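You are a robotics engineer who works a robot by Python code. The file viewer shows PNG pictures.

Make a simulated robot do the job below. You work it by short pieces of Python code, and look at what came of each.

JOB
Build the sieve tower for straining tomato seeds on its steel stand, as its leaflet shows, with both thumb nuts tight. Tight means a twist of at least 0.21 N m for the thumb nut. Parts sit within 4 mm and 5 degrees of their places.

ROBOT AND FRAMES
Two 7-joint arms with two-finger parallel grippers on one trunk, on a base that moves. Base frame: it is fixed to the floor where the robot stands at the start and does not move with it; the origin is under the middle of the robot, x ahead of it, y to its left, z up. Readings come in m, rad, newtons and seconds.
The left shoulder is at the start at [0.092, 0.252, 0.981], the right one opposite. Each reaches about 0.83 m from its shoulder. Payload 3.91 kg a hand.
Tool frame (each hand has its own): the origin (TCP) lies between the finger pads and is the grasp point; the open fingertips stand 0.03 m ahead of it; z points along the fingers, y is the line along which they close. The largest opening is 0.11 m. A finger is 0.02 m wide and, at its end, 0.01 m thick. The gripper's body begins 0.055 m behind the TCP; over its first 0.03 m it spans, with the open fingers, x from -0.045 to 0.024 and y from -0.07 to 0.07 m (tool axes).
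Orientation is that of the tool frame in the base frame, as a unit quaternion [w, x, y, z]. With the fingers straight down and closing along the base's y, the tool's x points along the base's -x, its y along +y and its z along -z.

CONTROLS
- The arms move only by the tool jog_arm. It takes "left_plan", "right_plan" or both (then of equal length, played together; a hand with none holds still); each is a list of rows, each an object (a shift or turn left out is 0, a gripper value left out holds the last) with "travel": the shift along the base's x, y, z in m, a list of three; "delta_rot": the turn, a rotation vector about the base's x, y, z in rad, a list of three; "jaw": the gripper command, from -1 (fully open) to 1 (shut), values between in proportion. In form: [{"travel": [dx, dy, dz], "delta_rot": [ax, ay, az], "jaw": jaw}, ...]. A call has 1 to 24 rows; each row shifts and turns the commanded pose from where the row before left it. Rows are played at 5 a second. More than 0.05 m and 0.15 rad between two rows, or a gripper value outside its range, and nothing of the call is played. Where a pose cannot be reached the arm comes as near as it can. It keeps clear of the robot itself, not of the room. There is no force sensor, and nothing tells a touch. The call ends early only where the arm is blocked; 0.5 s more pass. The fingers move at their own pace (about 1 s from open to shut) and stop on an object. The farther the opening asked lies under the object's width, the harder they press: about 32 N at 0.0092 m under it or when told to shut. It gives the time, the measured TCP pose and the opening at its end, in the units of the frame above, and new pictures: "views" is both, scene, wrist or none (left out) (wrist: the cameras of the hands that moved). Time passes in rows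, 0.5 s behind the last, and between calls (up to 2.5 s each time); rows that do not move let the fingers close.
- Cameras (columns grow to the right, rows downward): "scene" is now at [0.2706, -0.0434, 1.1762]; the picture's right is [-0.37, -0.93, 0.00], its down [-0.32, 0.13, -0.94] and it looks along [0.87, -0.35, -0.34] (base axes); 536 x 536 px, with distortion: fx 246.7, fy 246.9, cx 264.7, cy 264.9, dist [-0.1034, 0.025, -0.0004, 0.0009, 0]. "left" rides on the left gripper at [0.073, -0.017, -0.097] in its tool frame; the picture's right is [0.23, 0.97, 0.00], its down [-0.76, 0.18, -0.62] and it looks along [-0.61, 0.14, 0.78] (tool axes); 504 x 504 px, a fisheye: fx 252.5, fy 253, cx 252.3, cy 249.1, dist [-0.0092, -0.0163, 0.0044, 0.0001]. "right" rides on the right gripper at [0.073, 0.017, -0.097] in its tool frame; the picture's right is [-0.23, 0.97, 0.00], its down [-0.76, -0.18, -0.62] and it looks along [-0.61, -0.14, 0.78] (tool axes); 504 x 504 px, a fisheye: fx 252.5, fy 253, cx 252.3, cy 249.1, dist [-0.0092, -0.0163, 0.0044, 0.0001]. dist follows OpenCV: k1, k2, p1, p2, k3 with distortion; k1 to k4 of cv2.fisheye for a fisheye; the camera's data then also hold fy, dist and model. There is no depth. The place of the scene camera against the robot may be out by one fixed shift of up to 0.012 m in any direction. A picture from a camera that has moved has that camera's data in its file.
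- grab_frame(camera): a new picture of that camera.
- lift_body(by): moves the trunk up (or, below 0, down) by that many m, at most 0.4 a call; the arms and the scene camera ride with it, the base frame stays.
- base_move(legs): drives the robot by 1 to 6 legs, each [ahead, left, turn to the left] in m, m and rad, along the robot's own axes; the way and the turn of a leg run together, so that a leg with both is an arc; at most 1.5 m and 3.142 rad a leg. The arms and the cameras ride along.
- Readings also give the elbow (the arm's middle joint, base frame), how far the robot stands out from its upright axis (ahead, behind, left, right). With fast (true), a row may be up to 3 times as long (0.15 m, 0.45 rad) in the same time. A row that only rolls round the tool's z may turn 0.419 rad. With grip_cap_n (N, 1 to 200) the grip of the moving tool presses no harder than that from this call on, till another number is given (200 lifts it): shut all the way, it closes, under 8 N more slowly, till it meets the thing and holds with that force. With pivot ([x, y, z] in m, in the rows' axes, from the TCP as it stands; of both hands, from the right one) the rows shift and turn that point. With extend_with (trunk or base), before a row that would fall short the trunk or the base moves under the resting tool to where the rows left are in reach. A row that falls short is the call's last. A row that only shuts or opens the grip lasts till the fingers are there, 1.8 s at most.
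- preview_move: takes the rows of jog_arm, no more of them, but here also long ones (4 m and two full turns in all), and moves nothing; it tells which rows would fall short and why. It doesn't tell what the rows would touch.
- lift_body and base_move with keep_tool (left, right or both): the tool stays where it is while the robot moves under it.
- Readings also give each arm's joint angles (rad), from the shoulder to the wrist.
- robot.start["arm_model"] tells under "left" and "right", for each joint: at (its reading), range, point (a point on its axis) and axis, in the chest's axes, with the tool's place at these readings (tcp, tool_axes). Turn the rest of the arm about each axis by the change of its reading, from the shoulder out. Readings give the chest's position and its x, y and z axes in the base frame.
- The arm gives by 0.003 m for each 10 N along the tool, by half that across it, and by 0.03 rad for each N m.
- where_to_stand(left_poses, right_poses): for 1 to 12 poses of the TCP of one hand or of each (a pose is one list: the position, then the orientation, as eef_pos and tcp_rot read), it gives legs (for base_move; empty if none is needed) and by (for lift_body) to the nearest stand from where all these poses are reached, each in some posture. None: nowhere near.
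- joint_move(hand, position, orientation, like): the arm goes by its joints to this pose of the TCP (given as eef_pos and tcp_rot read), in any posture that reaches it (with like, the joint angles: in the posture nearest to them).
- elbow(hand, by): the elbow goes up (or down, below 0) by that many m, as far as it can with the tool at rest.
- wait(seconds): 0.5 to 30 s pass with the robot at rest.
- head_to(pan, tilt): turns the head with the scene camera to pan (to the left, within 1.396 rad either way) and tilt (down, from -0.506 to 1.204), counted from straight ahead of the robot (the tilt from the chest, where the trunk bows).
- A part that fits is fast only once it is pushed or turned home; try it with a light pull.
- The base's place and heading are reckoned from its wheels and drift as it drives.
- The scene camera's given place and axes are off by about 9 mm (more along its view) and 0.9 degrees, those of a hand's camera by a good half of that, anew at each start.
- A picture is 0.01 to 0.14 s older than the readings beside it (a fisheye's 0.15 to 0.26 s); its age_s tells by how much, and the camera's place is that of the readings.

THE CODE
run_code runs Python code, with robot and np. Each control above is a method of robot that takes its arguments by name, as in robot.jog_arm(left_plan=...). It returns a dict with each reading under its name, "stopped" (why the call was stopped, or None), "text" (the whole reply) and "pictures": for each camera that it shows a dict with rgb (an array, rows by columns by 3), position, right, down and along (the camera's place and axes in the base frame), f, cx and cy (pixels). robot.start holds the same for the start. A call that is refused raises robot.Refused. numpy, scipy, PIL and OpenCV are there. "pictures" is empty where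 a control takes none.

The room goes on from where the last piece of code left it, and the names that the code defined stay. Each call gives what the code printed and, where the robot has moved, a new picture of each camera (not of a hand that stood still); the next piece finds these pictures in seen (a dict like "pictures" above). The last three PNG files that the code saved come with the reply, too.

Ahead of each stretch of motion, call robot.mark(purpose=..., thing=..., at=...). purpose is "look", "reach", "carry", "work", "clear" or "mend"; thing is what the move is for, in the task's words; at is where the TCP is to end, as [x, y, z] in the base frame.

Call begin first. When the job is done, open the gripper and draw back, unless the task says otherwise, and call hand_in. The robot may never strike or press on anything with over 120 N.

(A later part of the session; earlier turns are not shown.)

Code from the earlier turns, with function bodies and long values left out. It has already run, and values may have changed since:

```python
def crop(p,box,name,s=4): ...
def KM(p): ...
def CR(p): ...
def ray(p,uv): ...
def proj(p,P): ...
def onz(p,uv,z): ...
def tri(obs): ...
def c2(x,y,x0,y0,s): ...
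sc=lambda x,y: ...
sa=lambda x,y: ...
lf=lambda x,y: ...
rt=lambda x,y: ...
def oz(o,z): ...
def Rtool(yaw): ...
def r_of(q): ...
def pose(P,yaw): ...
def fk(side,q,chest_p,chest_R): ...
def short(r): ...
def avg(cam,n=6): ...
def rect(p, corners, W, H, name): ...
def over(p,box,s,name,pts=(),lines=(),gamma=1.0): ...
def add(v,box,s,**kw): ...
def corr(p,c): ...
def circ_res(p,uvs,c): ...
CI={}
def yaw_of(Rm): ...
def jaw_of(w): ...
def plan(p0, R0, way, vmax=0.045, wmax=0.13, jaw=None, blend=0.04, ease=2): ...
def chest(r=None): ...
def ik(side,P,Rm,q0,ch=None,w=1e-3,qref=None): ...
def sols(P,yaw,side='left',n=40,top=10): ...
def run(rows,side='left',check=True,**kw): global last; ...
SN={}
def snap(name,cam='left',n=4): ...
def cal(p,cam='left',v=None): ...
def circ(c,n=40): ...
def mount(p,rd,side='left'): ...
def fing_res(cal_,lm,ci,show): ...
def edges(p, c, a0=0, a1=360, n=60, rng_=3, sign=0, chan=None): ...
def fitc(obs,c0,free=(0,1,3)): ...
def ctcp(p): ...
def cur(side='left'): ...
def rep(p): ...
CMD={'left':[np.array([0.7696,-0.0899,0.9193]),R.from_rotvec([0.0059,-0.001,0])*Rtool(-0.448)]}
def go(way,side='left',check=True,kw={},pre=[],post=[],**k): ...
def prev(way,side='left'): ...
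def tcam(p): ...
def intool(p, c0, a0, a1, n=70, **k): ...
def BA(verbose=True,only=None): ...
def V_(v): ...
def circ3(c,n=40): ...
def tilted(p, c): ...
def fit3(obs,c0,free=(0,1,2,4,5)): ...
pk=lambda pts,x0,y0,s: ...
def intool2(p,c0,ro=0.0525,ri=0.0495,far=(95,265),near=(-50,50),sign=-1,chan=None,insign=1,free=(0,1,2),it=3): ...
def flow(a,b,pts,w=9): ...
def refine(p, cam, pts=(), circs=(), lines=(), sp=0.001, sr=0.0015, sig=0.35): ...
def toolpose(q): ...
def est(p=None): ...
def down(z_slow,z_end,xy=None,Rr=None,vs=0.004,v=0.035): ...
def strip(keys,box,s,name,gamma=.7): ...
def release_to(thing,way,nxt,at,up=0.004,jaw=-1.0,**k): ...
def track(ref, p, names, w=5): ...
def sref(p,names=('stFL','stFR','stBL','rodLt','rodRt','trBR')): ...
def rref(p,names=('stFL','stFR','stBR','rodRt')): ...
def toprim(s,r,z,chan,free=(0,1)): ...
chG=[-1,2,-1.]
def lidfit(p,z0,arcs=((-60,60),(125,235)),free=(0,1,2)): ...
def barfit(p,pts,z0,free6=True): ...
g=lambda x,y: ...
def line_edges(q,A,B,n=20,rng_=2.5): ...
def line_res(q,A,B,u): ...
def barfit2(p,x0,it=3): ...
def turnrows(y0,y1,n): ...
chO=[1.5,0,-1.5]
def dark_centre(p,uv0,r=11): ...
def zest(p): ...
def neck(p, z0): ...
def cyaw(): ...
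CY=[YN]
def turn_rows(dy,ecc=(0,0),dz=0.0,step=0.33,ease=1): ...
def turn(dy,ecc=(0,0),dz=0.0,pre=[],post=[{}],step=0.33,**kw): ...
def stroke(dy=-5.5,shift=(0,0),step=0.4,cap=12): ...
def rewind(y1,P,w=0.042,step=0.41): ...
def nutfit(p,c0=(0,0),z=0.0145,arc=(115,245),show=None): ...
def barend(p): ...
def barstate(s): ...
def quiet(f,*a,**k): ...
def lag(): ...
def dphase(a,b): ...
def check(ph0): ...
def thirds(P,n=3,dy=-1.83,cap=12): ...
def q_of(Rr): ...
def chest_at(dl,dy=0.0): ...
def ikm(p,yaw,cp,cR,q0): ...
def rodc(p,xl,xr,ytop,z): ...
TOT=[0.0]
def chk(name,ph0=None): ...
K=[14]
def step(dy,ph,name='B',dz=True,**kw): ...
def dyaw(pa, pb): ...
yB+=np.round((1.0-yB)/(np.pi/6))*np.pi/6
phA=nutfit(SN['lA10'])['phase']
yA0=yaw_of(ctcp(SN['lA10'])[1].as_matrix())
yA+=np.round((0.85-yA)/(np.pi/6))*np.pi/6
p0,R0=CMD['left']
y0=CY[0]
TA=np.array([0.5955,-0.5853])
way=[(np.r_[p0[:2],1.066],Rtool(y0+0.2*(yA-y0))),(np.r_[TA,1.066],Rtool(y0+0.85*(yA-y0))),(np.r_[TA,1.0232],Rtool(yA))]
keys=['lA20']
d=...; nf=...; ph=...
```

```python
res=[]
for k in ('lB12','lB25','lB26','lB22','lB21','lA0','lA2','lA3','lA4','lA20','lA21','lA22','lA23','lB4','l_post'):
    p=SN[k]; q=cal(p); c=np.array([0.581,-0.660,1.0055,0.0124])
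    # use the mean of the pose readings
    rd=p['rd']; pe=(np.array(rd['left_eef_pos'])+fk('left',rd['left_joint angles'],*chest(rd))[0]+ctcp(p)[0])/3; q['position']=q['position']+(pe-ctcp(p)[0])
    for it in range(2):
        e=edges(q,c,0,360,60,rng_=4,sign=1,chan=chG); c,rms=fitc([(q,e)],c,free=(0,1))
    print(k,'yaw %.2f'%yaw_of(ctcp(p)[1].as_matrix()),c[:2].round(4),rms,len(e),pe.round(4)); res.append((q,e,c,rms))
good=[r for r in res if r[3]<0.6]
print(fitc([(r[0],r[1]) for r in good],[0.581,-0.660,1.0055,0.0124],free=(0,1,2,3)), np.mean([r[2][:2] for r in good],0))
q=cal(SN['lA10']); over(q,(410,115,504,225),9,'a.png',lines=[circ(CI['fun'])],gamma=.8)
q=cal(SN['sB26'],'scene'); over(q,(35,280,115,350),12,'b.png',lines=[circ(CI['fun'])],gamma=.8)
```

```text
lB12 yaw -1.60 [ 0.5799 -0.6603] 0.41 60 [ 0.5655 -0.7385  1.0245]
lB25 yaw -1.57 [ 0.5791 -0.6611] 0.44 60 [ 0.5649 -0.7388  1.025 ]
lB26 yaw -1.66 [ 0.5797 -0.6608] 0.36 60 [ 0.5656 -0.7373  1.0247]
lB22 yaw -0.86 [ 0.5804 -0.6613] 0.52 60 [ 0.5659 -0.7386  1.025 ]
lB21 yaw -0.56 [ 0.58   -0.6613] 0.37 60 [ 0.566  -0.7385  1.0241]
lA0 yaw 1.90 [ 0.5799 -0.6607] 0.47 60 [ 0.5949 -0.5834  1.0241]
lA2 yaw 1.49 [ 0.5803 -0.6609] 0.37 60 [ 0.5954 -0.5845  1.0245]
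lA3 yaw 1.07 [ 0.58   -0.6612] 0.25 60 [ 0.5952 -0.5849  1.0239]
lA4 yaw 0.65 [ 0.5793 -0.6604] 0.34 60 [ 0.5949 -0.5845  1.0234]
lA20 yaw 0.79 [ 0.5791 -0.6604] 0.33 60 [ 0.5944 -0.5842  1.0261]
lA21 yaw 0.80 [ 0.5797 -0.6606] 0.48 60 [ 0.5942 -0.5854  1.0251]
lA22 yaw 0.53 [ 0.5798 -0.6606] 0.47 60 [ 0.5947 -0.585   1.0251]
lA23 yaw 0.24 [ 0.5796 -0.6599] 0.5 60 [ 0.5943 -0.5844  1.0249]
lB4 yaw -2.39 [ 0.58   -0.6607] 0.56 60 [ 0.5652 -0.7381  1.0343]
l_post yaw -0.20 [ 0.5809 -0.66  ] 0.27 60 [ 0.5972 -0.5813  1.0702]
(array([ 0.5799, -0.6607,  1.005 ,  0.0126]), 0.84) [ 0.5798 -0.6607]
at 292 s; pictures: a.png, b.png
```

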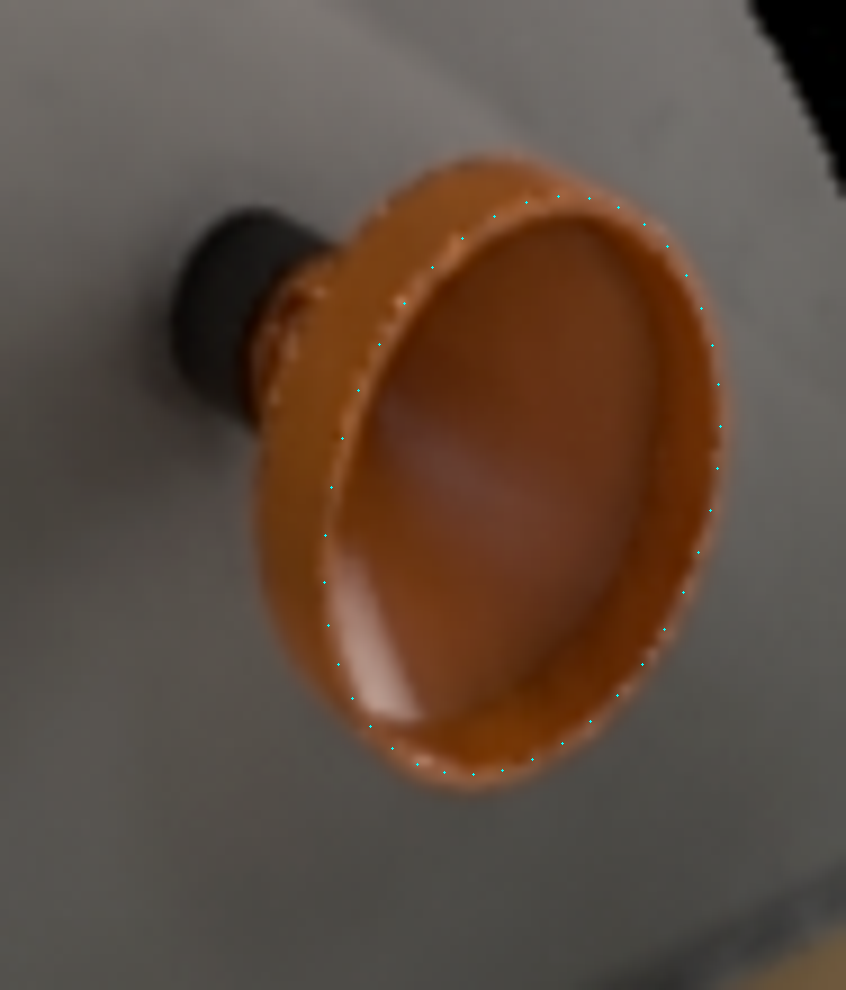

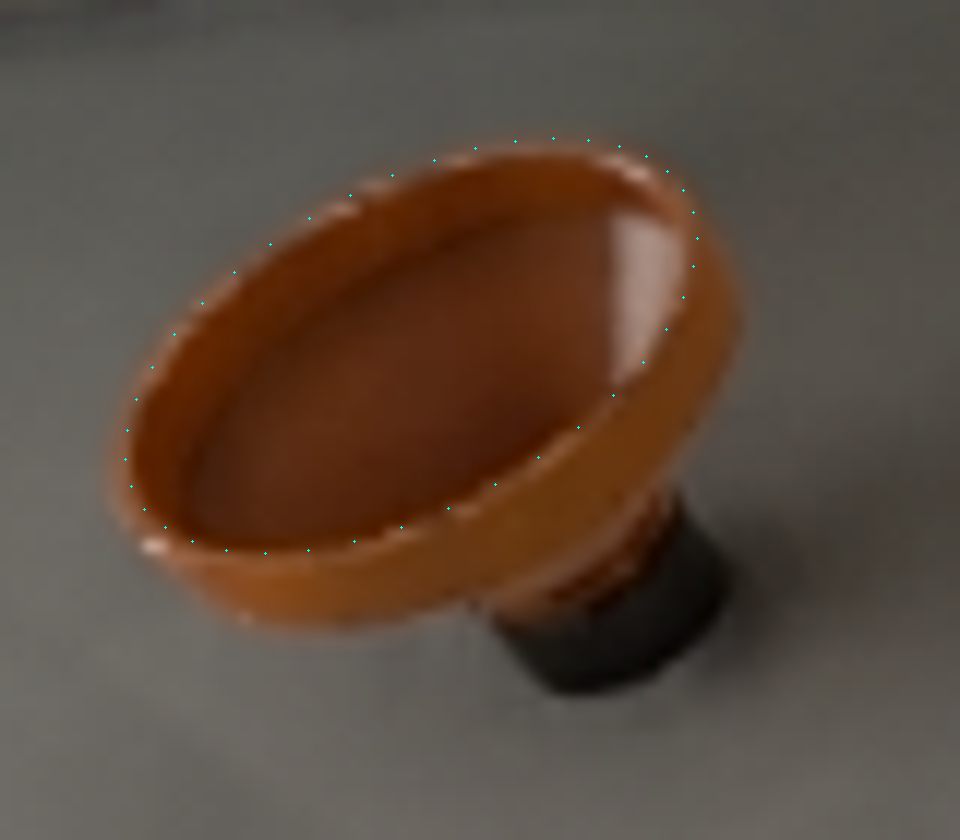

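```python
NK=np.array([0.5799,-0.6607,1.005]); TF=np.array([0.7335,-0.3628]); YF=-0.19
robot.mark(purpose='reach',thing='orange funnel',at=[0.7335,-0.3628,0.90])
p0,R0=CMD['left']
way=[(np.r_[p0[:2],1.068],R0),(np.array([0.665,-0.475,1.05]),Rtool(0.0)),(np.r_[TF,0.985],Rtool(YF)),(np.r_[TF,0.945],Rtool(YF))]
rows=plan(p0,R0,way,vmax=0.038,blend=0.02)
for r in rows[3:]: r['jaw']=-1.0
rows=[{'jaw':jaw_of(0.046)}]+rows+[{},{}]
print((p0+np.cumsum([r.get('travel',[0,0,0]) for r in rows],0)).round(3))
run(rows); CMD['left']=[np.r_[TF,0.945],Rtool(YF)]; CY[0]=YF
pF=snap('lF0',n=6); sF=snap('sF0','scene',6); rep(pF); est(pF)
q=cal(pF); over(q,(140,110,370,300),4.5,'a.png',lines=[circ(CI['fun'])],gamma=.8)
```

```text
[[ 0.595 -0.586  1.022]
 [ 0.595 -0.586  1.034]
 [ 0.596 -0.585  1.057]
 [ 0.61  -0.564  1.064]
 [ 0.629 -0.533  1.059]
 [ 0.648 -0.502  1.054]
 [ 0.667 -0.472  1.047]
 [ 0.684 -0.444  1.032]
 [ 0.701 -0.416  1.016]
 [ 0.718 -0.388  1.   ]
 [ 0.732 -0.365  0.98 ]
 [ 0.734 -0.363  0.957]
 [ 0.734 -0.363  0.945]
 [ 0.734 -0.363  0.945]
 [ 0.734 -0.363  0.945]]
t 295.0 p [ 0.7338 -0.3628  0.9472] yaw -0.190 tilt [-0.0018  0.0022] w 0.1096 q [2.386, 1.353, -1.681, 1.873, -1.47, 1.695, -2.283] chest [0.1698, -0.5496, 1.0845]
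cam tcp [ 0.7346 -0.3614  0.9484] yaw -0.1910 tilt [0.0016 0.0033] | reading-cam [-0.0008 -0.0014 -0.0012] [-0.0034 -0.0011  0.0006]
est [ 0.734  -0.3627  0.9479] est-cmd [0.0005 0.0001 0.0029]
at 295 s; pictures: scene, left, a.png
```

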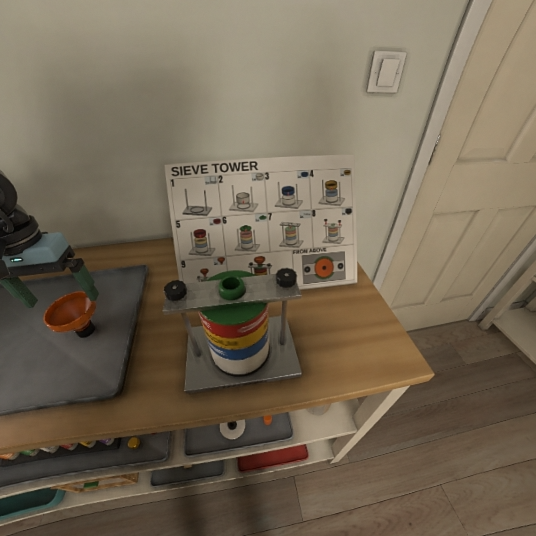

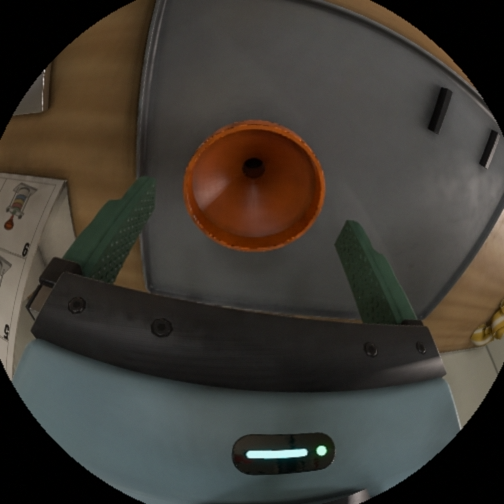

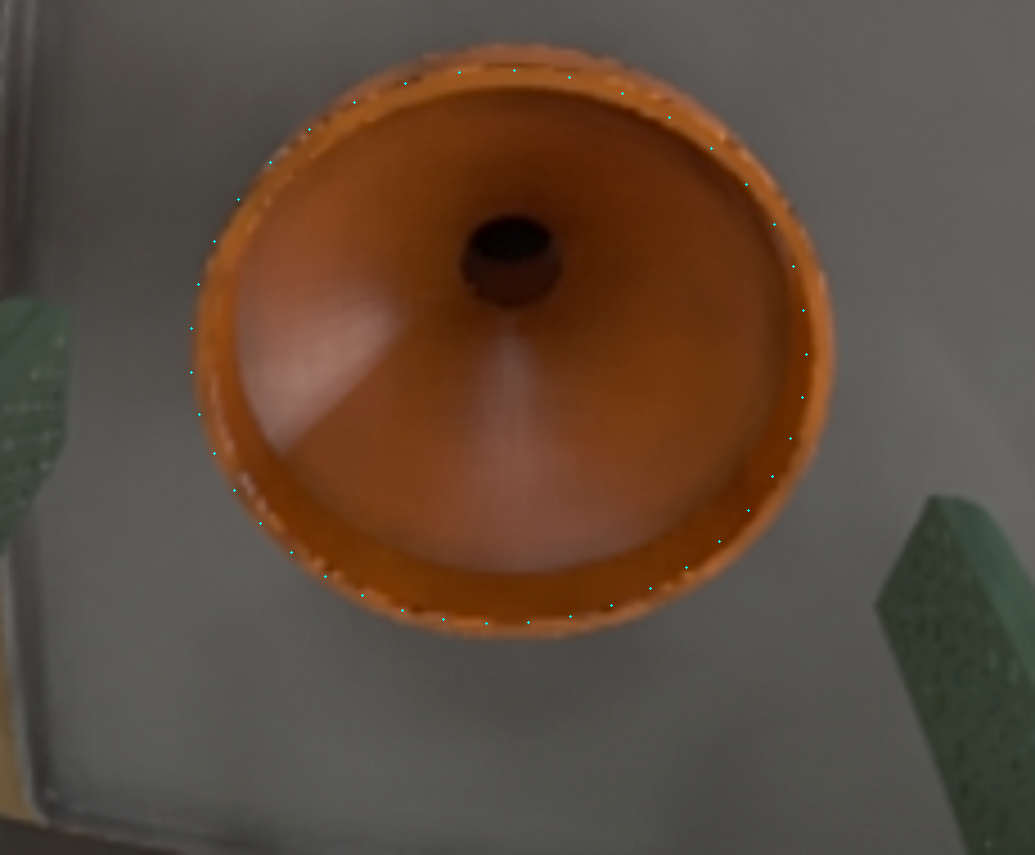

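```python
def rimfit(p,c0,free=(0,1,2),arc=(70,290),rng_=3):
    q=tcam(p); c=np.array(c0,float)
    for it in range(3):
        e=edges(q,c,*arc,80,rng_=rng_,sign=-1,chan=chO); c,rms=fitc([(q,e)],c,free=free)
    return c,rms,len(e)
print(rimfit(pF,[0,0.002,0.0505,0.0452],free=(0,1,3),rng_=4))
# joint fit with the side view
obs=[]
for k,cam,arc in (('lF0','left',(-120,100)),('lA10','left',(-10,130)),('l_post','left',(-20,130))):
    q=cal(SN[k]); c=np.array([0.7345,-0.3605,0.897,0.0452]); e=edges(q,c,*arc,50,rng_=3,sign=-1,chan=chO); obs.append((q,e))
print(fitc(obs,c,free=(0,1,2,3)))
cF=np.array([0.7345,-0.3610]); q=cal(SN['lA10'])
c_=fitc([obs[1]],[*cF,0.897,0.0452],free=(0,1))[0]; print(c_)
L=[circ([*c_[:2],0.897,0.0452],60),circ([*c_[:2],0.883,0.0452],60),circ([*c_[:2],0.8225,0.016]),circ([*c_[:2],0.848,0.0175])]
over(q,(420,125,480,190),15,'a.png',lines=L,gamma=.7)
for k in list(SN)[:12]: print(k,np.round(SN[k]['position'],3))
```

```text
(array([0.    , 0.0011, 0.0505, 0.0453]), 0.14, 80)
(array([ 0.7354, -0.3601,  0.8963,  0.0458]), 0.5)
[ 0.7351 -0.3616  0.897   0.0452]
l4 [ 0.696 -0.087  1.082]
s4 [ 0.408 -0.497  1.235]
l5 [ 0.698 -0.072  1.017]
l6 [ 0.7   -0.075  0.984]
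l7 [ 0.698 -0.073  0.984]
l8 [ 0.545 -0.597  1.097]
s8 [ 0.408 -0.497  1.236]
r8 [ 0.197 -0.821  1.326]
l9 [ 0.546 -0.603  1.04 ]
s9 [ 0.408 -0.497  1.234]
l10 [ 0.544 -0.6    1.   ]
l11 [ 0.538 -0.591  1.008]
at 295 s; pictures: a.png
```

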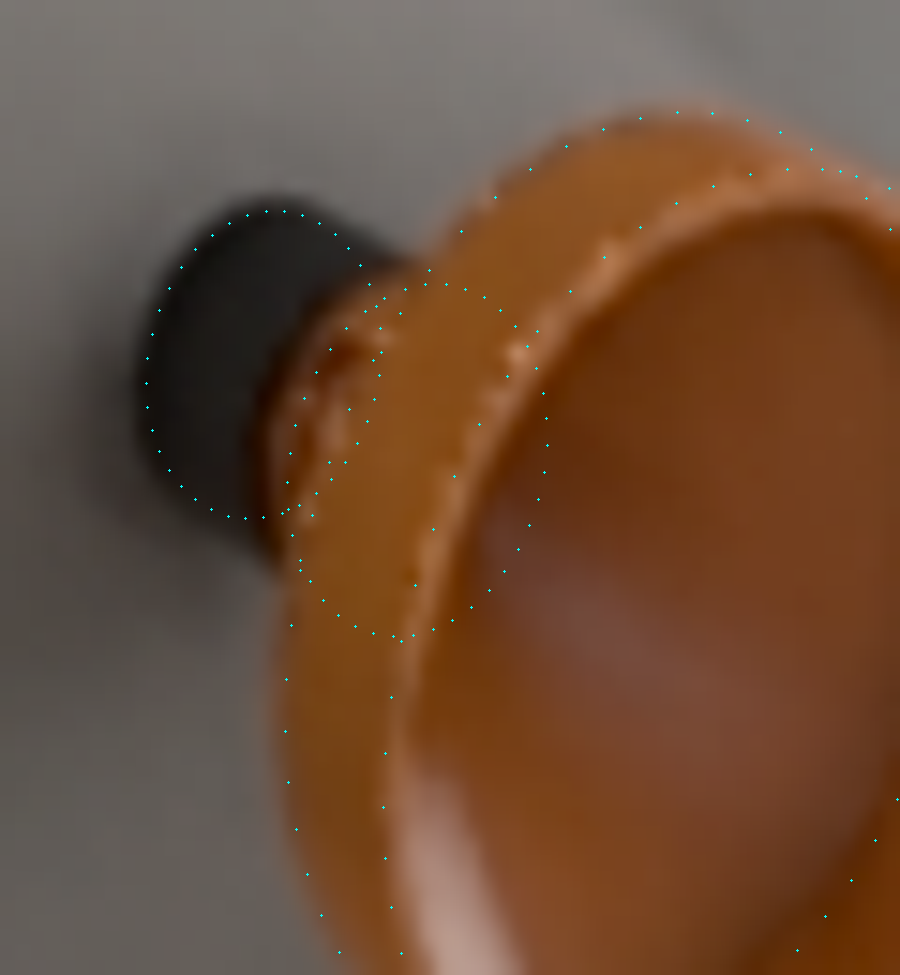

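```python
TF=TF+[0.0004,0.0011]
go([(np.r_[TF,0.8995],Rtool(YF))],vmax=0.02,ease=1,post=[{},{}])
pF=snap('lF1',n=6); e_=est(pF)
print(rimfit(pF,[0,0,e_[2]-0.8965,0.0453],free=(0,1,2),arc=(115,245),rng_=4), rimfit(pF,[0,0,e_[2]-0.8965,0.0453],free=(0,1),arc=(115,245),rng_=4))
over(tcam(pF),(130,130,380,330),4,'a.png',lines=[circ([0,0,e_[2]-0.8965,0.0453],60)],gamma=.8)
```

```text
t 296.3 p [ 0.7332 -0.3609  0.9021] yaw -0.190 tilt [-0.0018  0.0022] w 0.1096 q [2.297, 1.368, -1.733, 1.894, -1.529, 1.573, -2.285] chest [0.1693, -0.5491, 1.0885]
est [ 0.7328 -0.3619  0.9018] est-cmd [-0.0011 -0.0002  0.0023]
(array([-0.0009,  0.0003,  0.0042,  0.0453]), 0.19, 80) (array([-0.0025,  0.0005,  0.0053,  0.0453]), 0.24, 80)
at 296 s; pictures: scene, left, a.png
```

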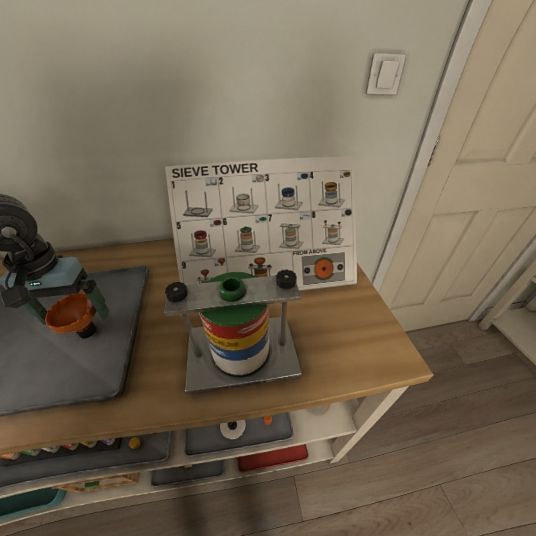

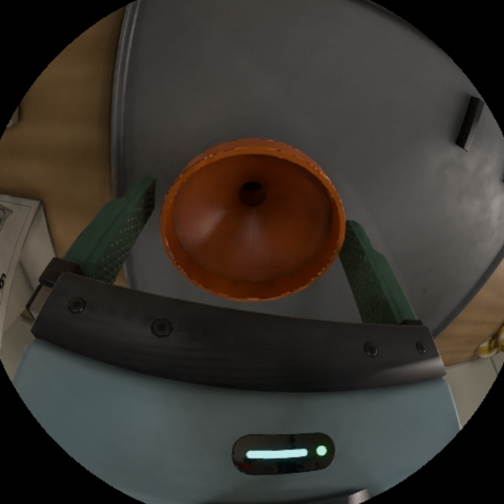

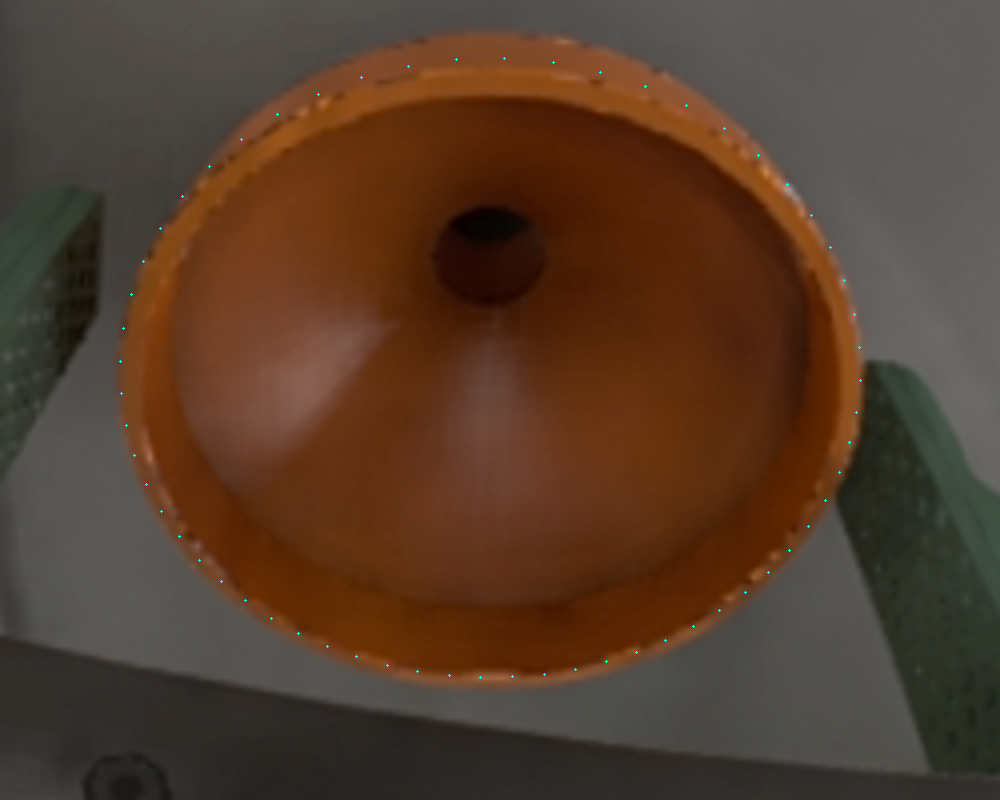

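```python
d=Rtool(YF).apply([-0.0011,0.0002,0]); d[2]=0
run([{'travel':d.tolist()},{'jaw':1.0}],check=False,grip_cap_n=200); CMD['left'][0]=CMD['left'][0]+d
pF=snap('lF2',n=6); e_=est(pF); print(rimfit(pF,[0,0,0.005,0.0453],free=(0,1,2),arc=(120,240),rng_=4))
robot.mark(purpose='carry',thing='orange funnel',at=[0.5799,-0.6607,1.063])
go([(np.r_[CMD['left'][0][:2],0.95],Rtool(YF))],vmax=0.016,ease=2,post=[{},{}])
pF=snap('lF3',n=6); sF=snap('sF3','scene',8); e_=est(pF); print(rimfit(pF,[0,0,0.005,0.0453],free=(0,1,2),arc=(120,240),rng_=4))
over(tcam(pF),(130,130,380,330),4,'a.png',lines=[circ([0,0,0.005,0.0453],60)],gamma=.8)
over(cal(sF,'scene'),(15,250,125,355),9,'b.png',gamma=.7)
```

```text
t 297.5 p [ 0.7338 -0.3623  0.902 ] yaw -0.190 tilt [-0.0018  0.0022] w 0.0893 q [2.297, 1.367, -1.731, 1.888, -1.529, 1.573, -2.286] chest [0.1693, -0.5491, 1.0885]
est [ 0.7341 -0.3623  0.9021] est-cmd [-0.0009 -0.0006  0.0026]
(array([0.    , 0.0004, 0.005 , 0.0453]), 0.2, 80)
t 299.2 p [ 0.7339 -0.361   0.9511] yaw -0.190 tilt [-0.0018  0.0022] w 0.0893 q [2.36, 1.354, -1.655, 1.869, -1.473, 1.702, -2.286] chest [0.1693, -0.5491, 1.0885]
est [ 0.7342 -0.3617  0.9521] est-cmd [-0.0008  0.      0.0021]
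(array([-0.0003,  0.0004,  0.0052,  0.0453]), 0.14, 80)
at 299 s; pictures: scene, left, a.png, b.png
```

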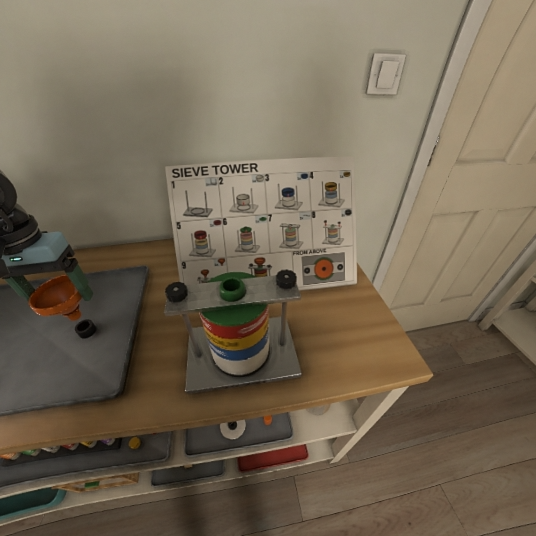

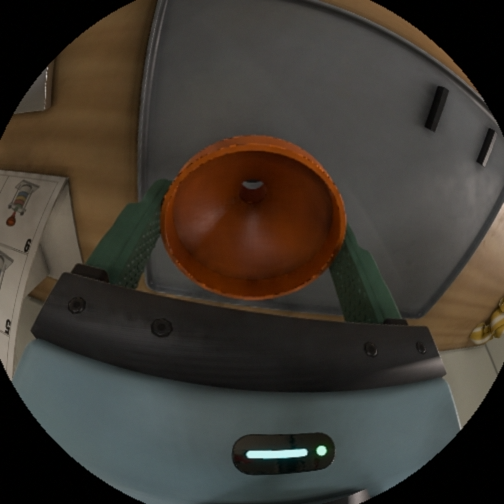

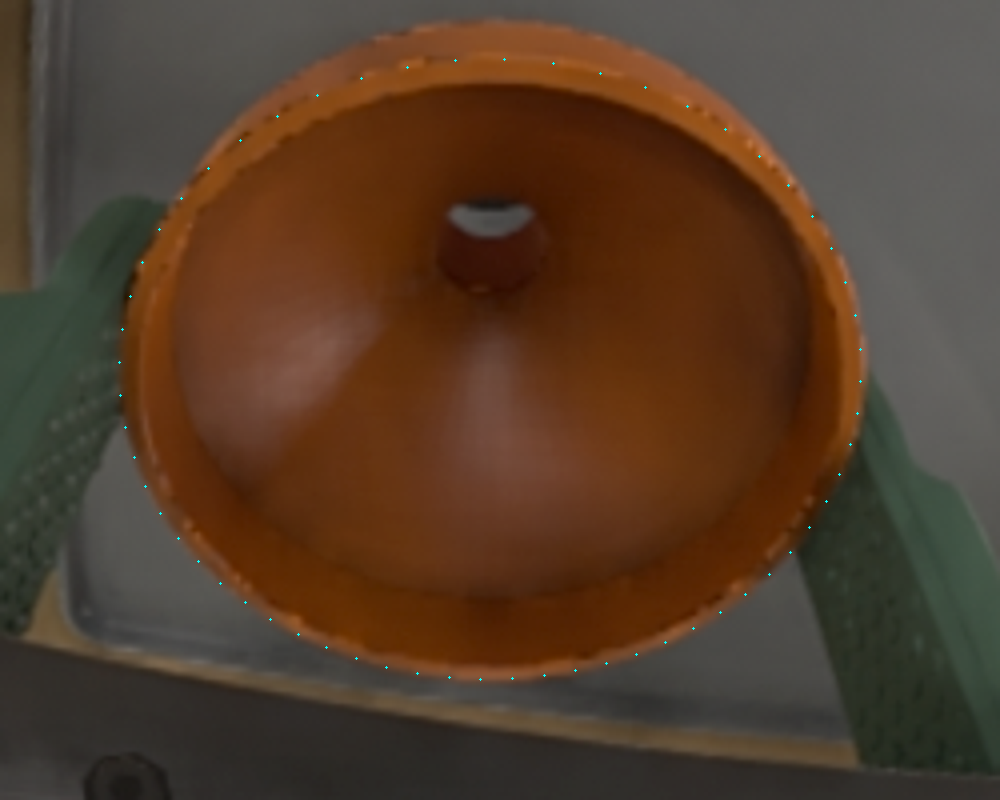

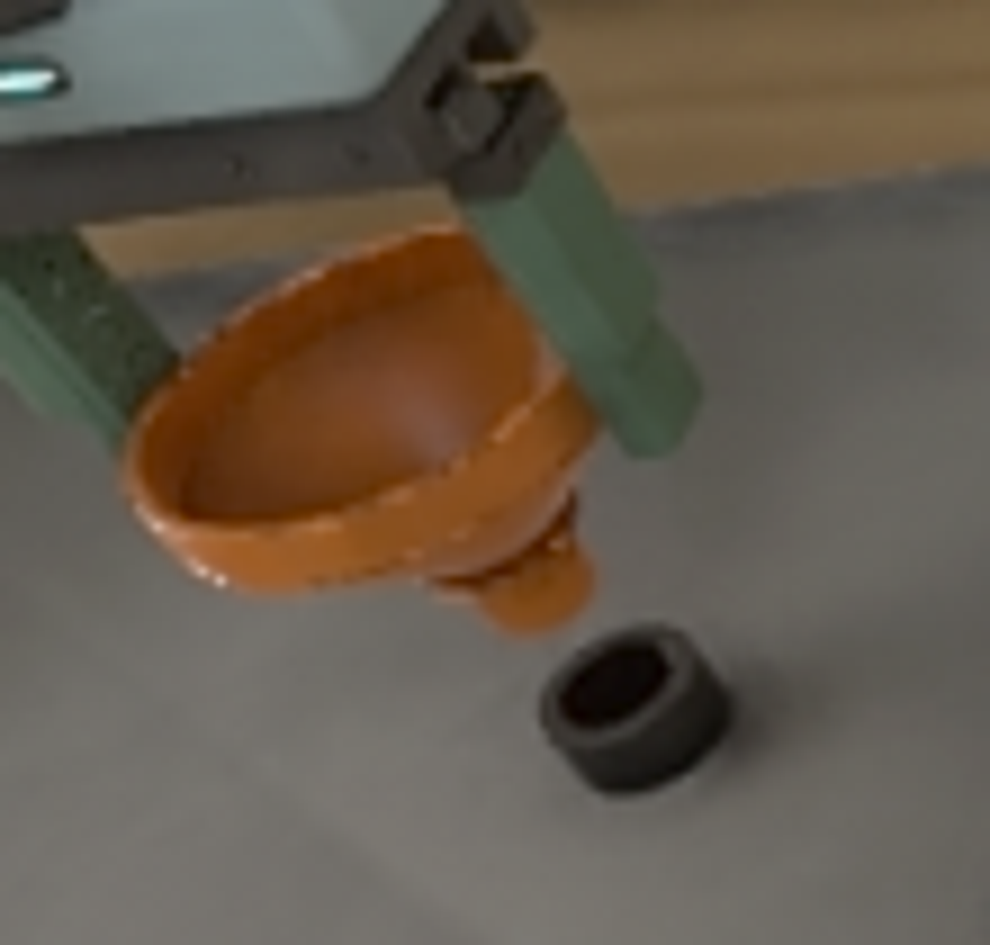

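```python
TN=NK[:2]+[0.0002,-0.001]
way=[(np.array([0.722,-0.385,1.08]),Rtool(YF)),(np.array([0.655,-0.515,1.133]),Rtool(YF)),(np.r_[TN,1.133],Rtool(YF)),(np.r_[TN,1.094],Rtool(YF))]
print(len(plan(*CMD['left'],way,vmax=0.038,blend=0.03)))
go(way,vmax=0.038,blend=0.03,post=[{},{}])
pF=snap('lF4',n=8); sF=snap('sF4','scene',8); e_=est(pF); rep(pF); print(rimfit(pF,[0,0,0.005,0.0453],free=(0,1,2),arc=(120,240),rng_=4))
over(tcam(pF),(110,60,400,320),3.6,'a.png',lines=[circ([0,0,0.005,0.0453],60)],gamma=.8)
over(cal(sF,'scene'),(170,200,300,320),8,'b.png',gamma=.7)
```

```text
15
t 302.7 p [ 0.5807 -0.6595  1.0956] yaw -0.190 tilt [-0.0038  0.0024] w 0.0893 q [2.611, 0.501, -1.569, 1.696, -1.107, 1.744, -1.567] chest [0.1701, -0.5478, 1.0855]
est [ 0.5805 -0.6592  1.0957] est-cmd [0.0004 0.0025 0.0017]
cam tcp [ 0.5802 -0.6591  1.0953] yaw -0.1912 tilt [0.0003 0.0035] | reading-cam [ 0.0005 -0.0004  0.0003] [-0.0041 -0.0011  0.0009]
(array([0.0006, 0.0003, 0.005 , 0.0453]), 0.91, 80)
at 303 s; pictures: scene, left, a.png, b.png
```

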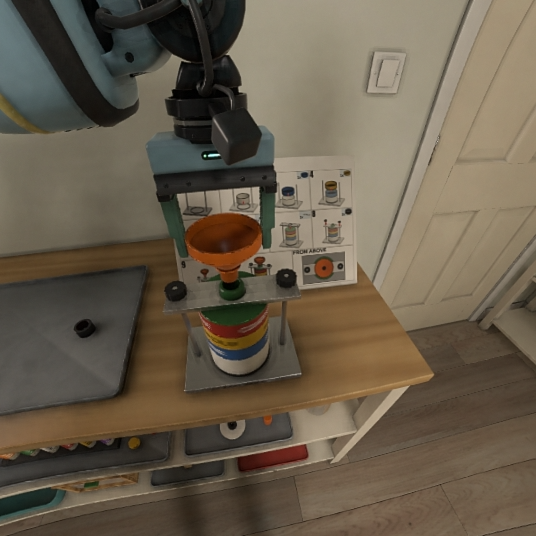

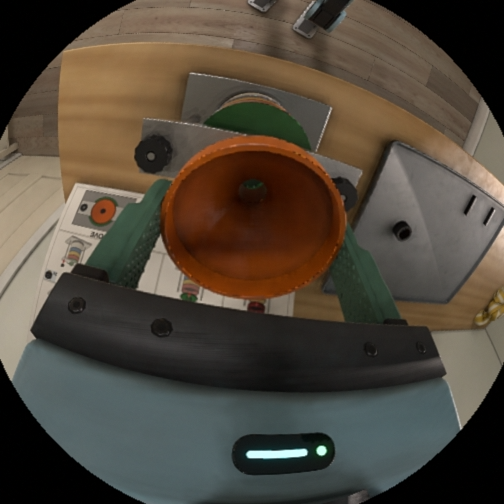

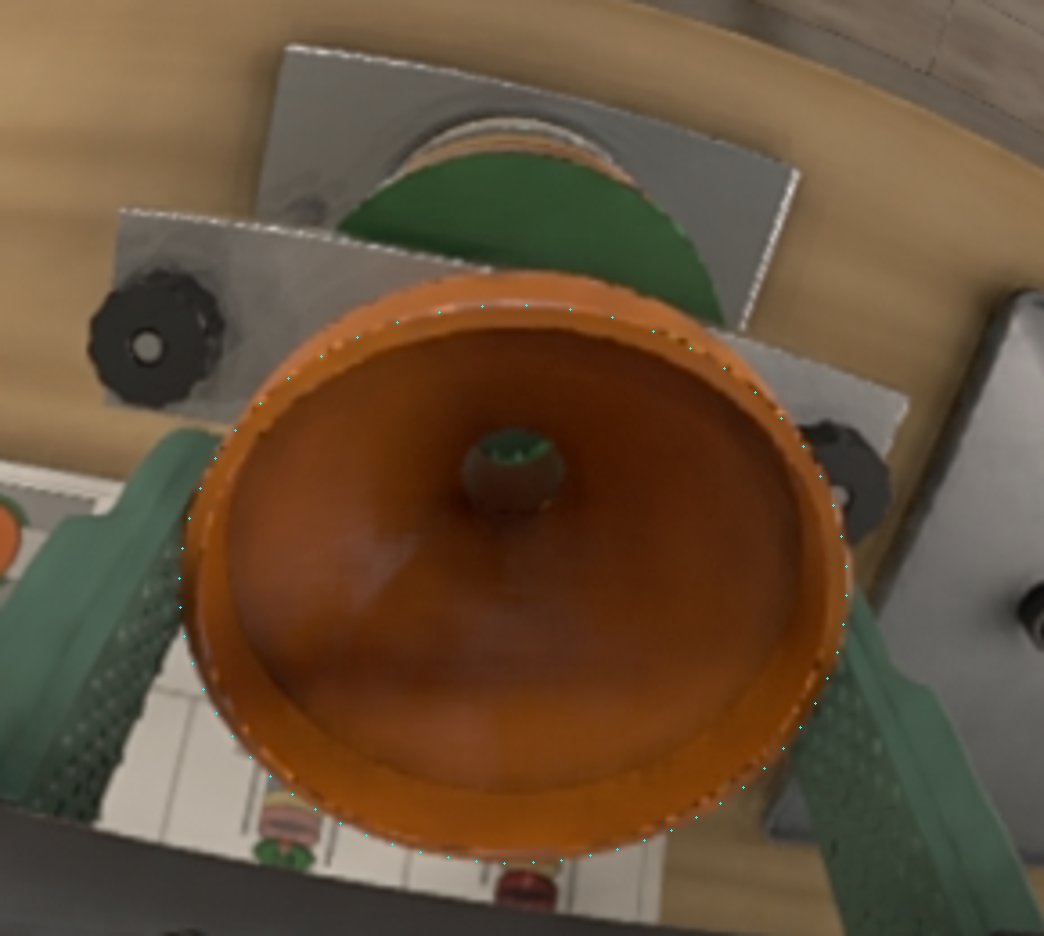

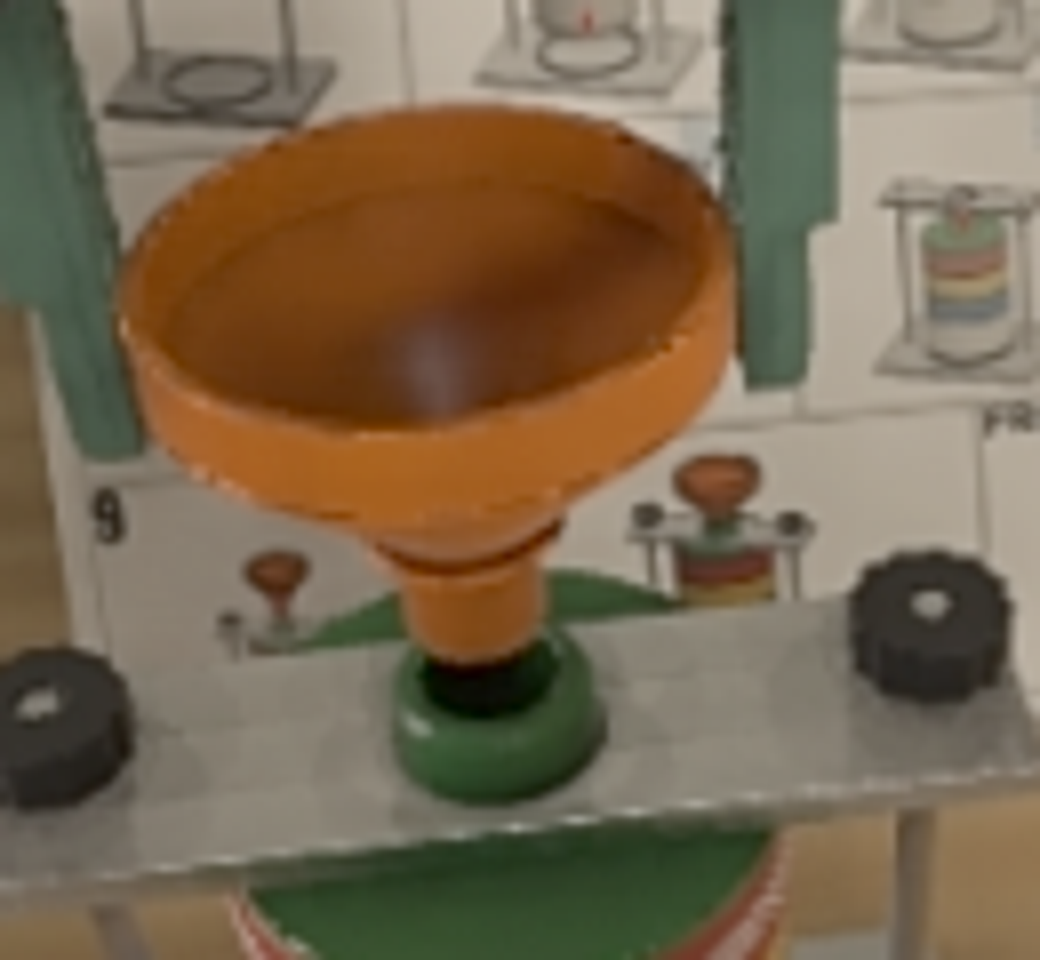

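```python
q=cal(pF); q['position']=q['position']+(e_-ctcp(pF)[0])
print('rods',onz(q,pk([(147,347),(838,495)],110,60,3.6),1.007))
c=np.array([0.58,-0.6607,0.983,0.0531]); e=edges(q,c,135,205,40,rng_=3,sign=-1,chan=chG); print('lid',fitc([(q,e)],c,free=(0,1)))
for k in ('l_post','lB22','lB21'):
    p=SN[k]; q2=cal(p); rd=p['rd']; pe=(np.array(rd['left_eef_pos'])+fk('left',rd['left_joint angles'],*chest(rd))[0]+ctcp(p)[0])/3; q2['position']=q2['position']+(pe-ctcp(p)[0])
    print(k,fitc([(q2,edges(q2,c,135,205,40,rng_=3,sign=-1,chan=chG))],c,free=(0,1)))
# scene view: stem against neck
s=cal(sF,'scene'); cn=np.array([*NK,0.0125]); 
en=edges(s,cn,100,260,30,rng_=3,sign=1,chan=chG); cn2,_=fitc([(s,en)],cn,free=(0,1)); print('neck in scene',cn2)
cr=np.array([*e_[:2],e_[2]-0.005,0.0453]); er=edges(s,cr,-70,50,40,rng_=3,sign=-1,chan=chO); print('rim in scene',fitc([(s,er)],cr,free=(0,1)))
over(s,(205,250,260,305),18,'a.png',lines=[circ(cn2),circ([cn2[0],cn2[1],e_[2]-0.005-0.072,0.012]),circ([cn2[0],cn2[1],e_[2]-0.005-0.0535,0.017])],gamma=.8)
```

```text
rods [[ 0.5661 -0.7384  1.007 ]
 [ 0.5953 -0.5832  1.007 ]]
lid (array([ 0.5811, -0.6605,  0.983 ,  0.0531]), 0.2)
l_post (array([ 0.5816, -0.6596,  0.983 ,  0.0531]), 0.14)
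lB22 (array([ 0.5807, -0.6618,  0.983 ,  0.0531]), 0.16)
lB21 (array([ 0.5802, -0.6623,  0.983 ,  0.0531]), 0.27)
neck in scene [ 0.5789 -0.6615  1.005   0.0125]
rim in scene (array([ 0.5777, -0.6593,  1.0907,  0.0453]), 0.29)
at 303 s; pictures: a.png
```

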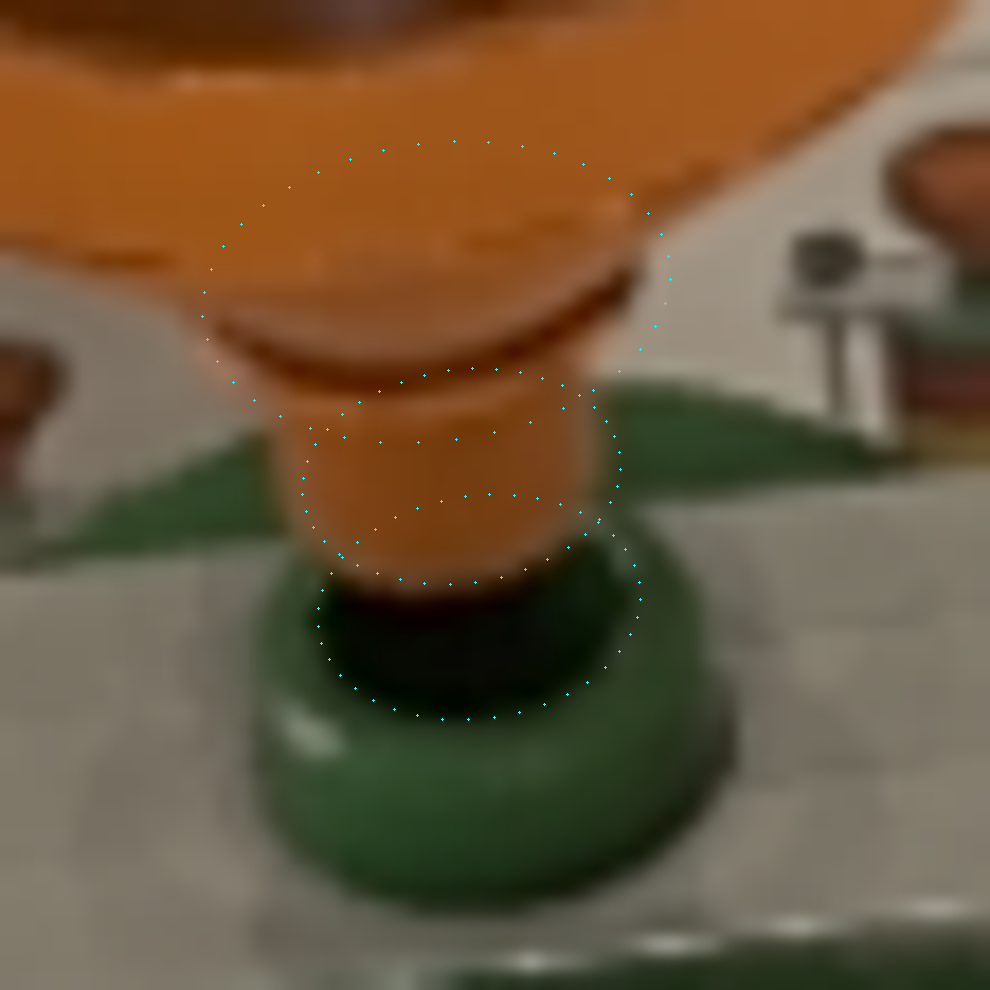

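```python
TN=CMD['left'][0][:2]+[-0.0001,-0.0017]
p0,R0=CMD['left']
rows=[{'travel':[*(TN-p0[:2]).tolist(),-0.004]},{'travel':[0,0,-0.005]}]+[{'travel':[0,0,-0.0035]}]*4+[{},{}]
run(rows); CMD['left']=[np.r_[TN,p0[2]-0.023],R0]
pF=snap('lF5',n=8); sF=snap('sF5','scene',8); e_=est(pF); print(rimfit(pF,[0,0,0.005,0.0453],free=(0,1,2),arc=(120,240),rng_=4))
over(tcam(pF),(110,60,400,320),3.6,'a.png',lines=[circ([0,0,0.005,0.0453],60)],gamma=.8)
over(cal(sF,'scene'),(170,210,300,320),8,'b.png',gamma=.7)
```

```text
t 304.4 p [ 0.5807 -0.6615  1.0738] yaw -0.190 tilt [ 0.002  -0.0002] w 0.0893 q [2.576, 0.504, -1.583, 1.73, -1.141, 1.712, -1.552] chest [0.1702, -0.5475, 1.0855]
est [ 0.5805 -0.6617  1.0738] est-cmd [0.0005 0.0017 0.0028]
(array([-0.0002,  0.0005,  0.0054,  0.0453]), 0.27, 80)
at 304 s; pictures: scene, left, a.png, b.png
```

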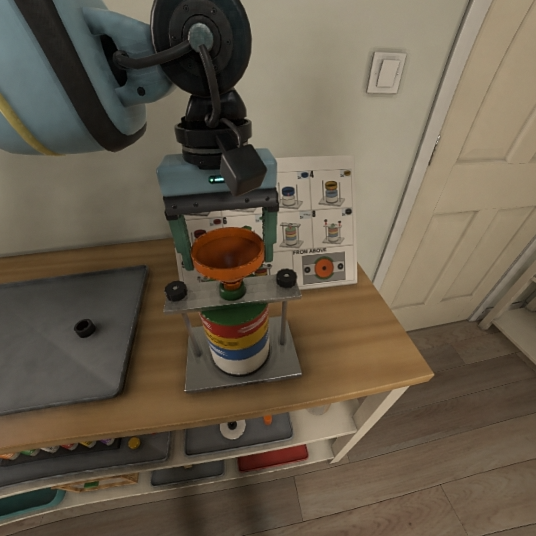

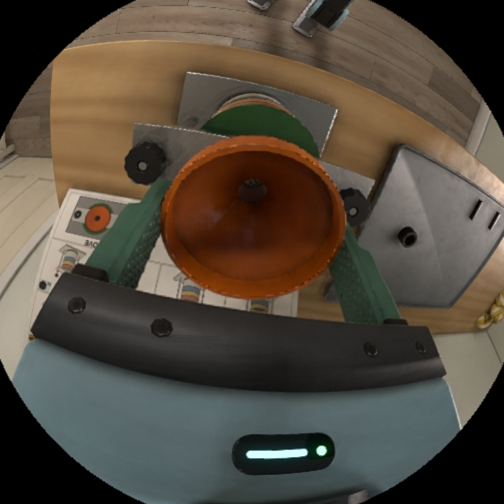

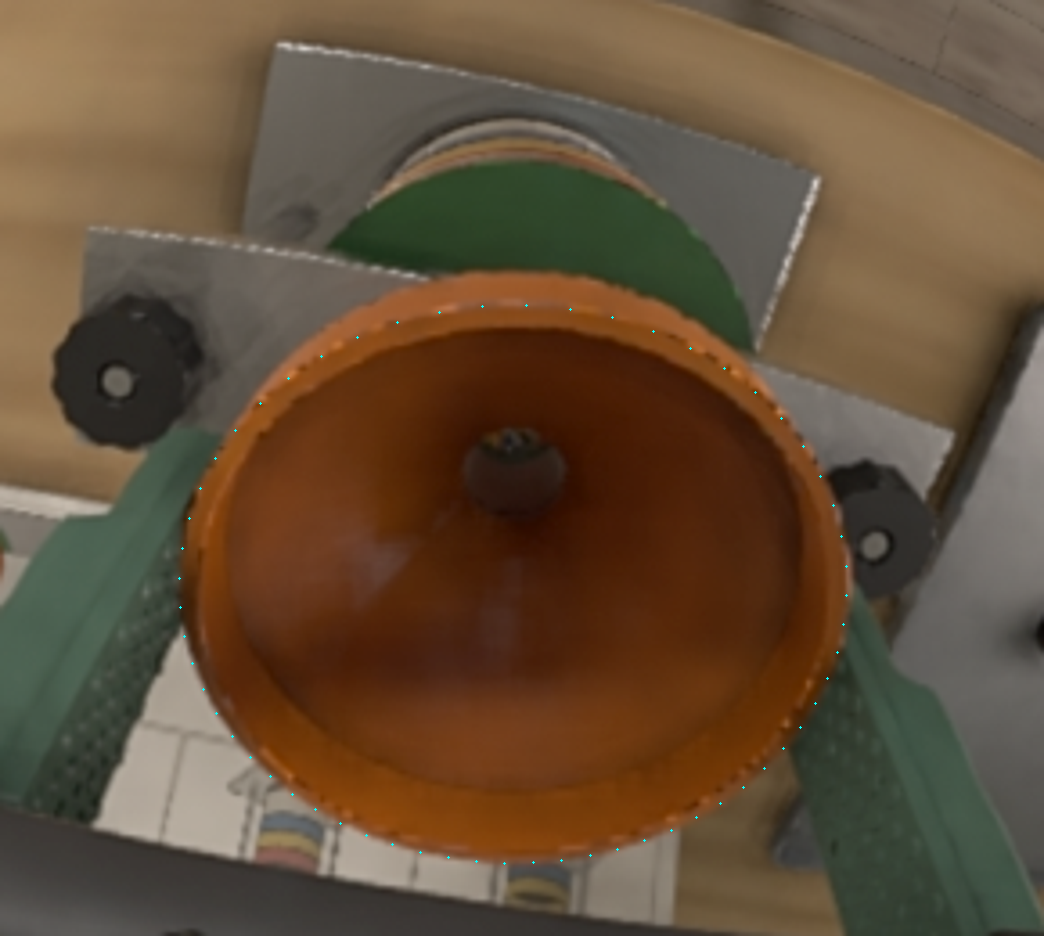

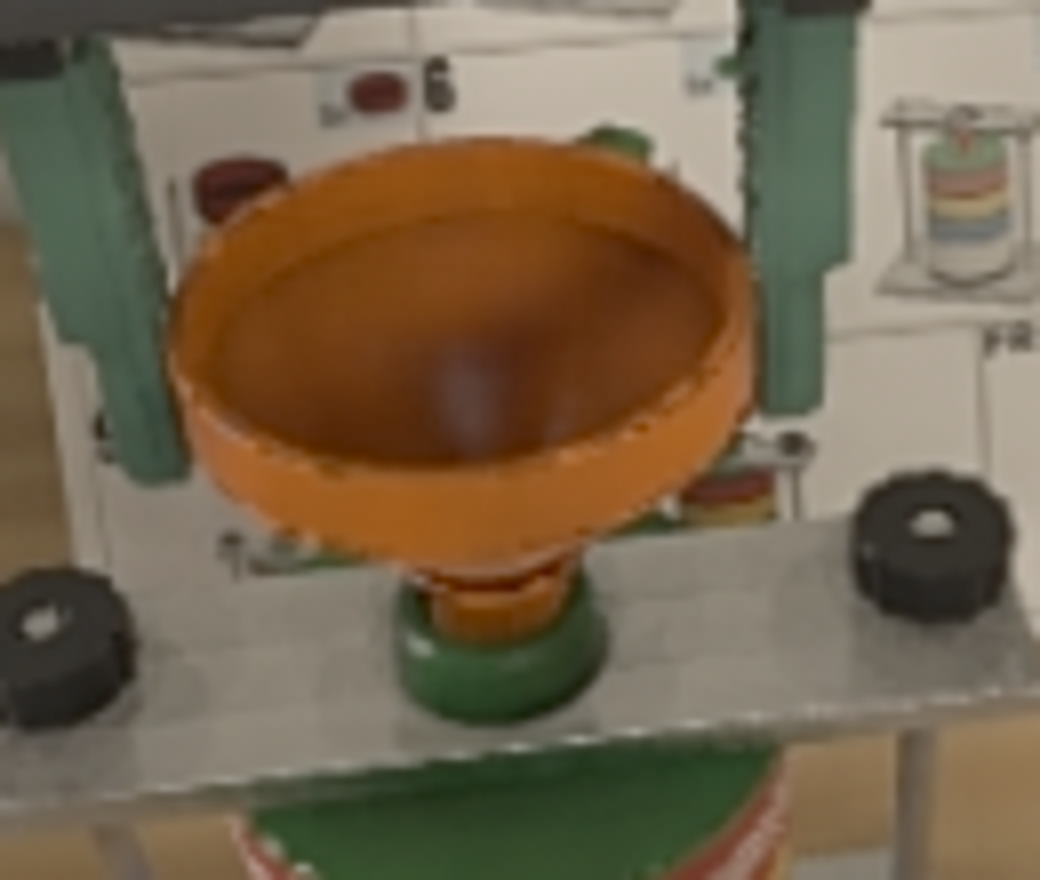

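```python
robot.mark(purpose='work',thing='orange funnel',at=[0.58,-0.661,1.062])
p0,R0=CMD['left']; dz=(1.0565-p0[2])/5
run([{'travel':[0,0.0005,dz]}]+[{'travel':[0,0,dz]}]*4+[{},{}]); CMD['left']=[p0+[0,0.0005,5*dz],R0]
pF=snap('lF6',n=8); sF=snap('sF6','scene',8); e_=est(pF); print(rimfit(pF,[0,0,0.005,0.0453],free=(0,1,2),arc=(120,240),rng_=4))
rF=snap('rF6','right',8)
over(tcam(pF),(110,60,400,320),3.6,'a.png',lines=[circ([0,0,0.005,0.0453],60)],gamma=.8)
over(cal(sF,'scene'),(170,210,300,320),8,'b.png',gamma=.7)
```

```text
t 305.9 p [ 0.5795 -0.6625  1.0607] yaw -0.190 tilt [ 0.002  -0.0002] w 0.0893 q [2.555, 0.511, -1.59, 1.752, -1.162, 1.691, -1.543] chest [0.1701, -0.5473, 1.0856]
est [ 0.5807 -0.6621  1.0609] est-cmd [0.0007 0.0008 0.0044]
(array([0.0009, 0.0003, 0.0045, 0.0453]), 0.52, 80)
at 306 s; pictures: scene, left, a.png, b.png
```

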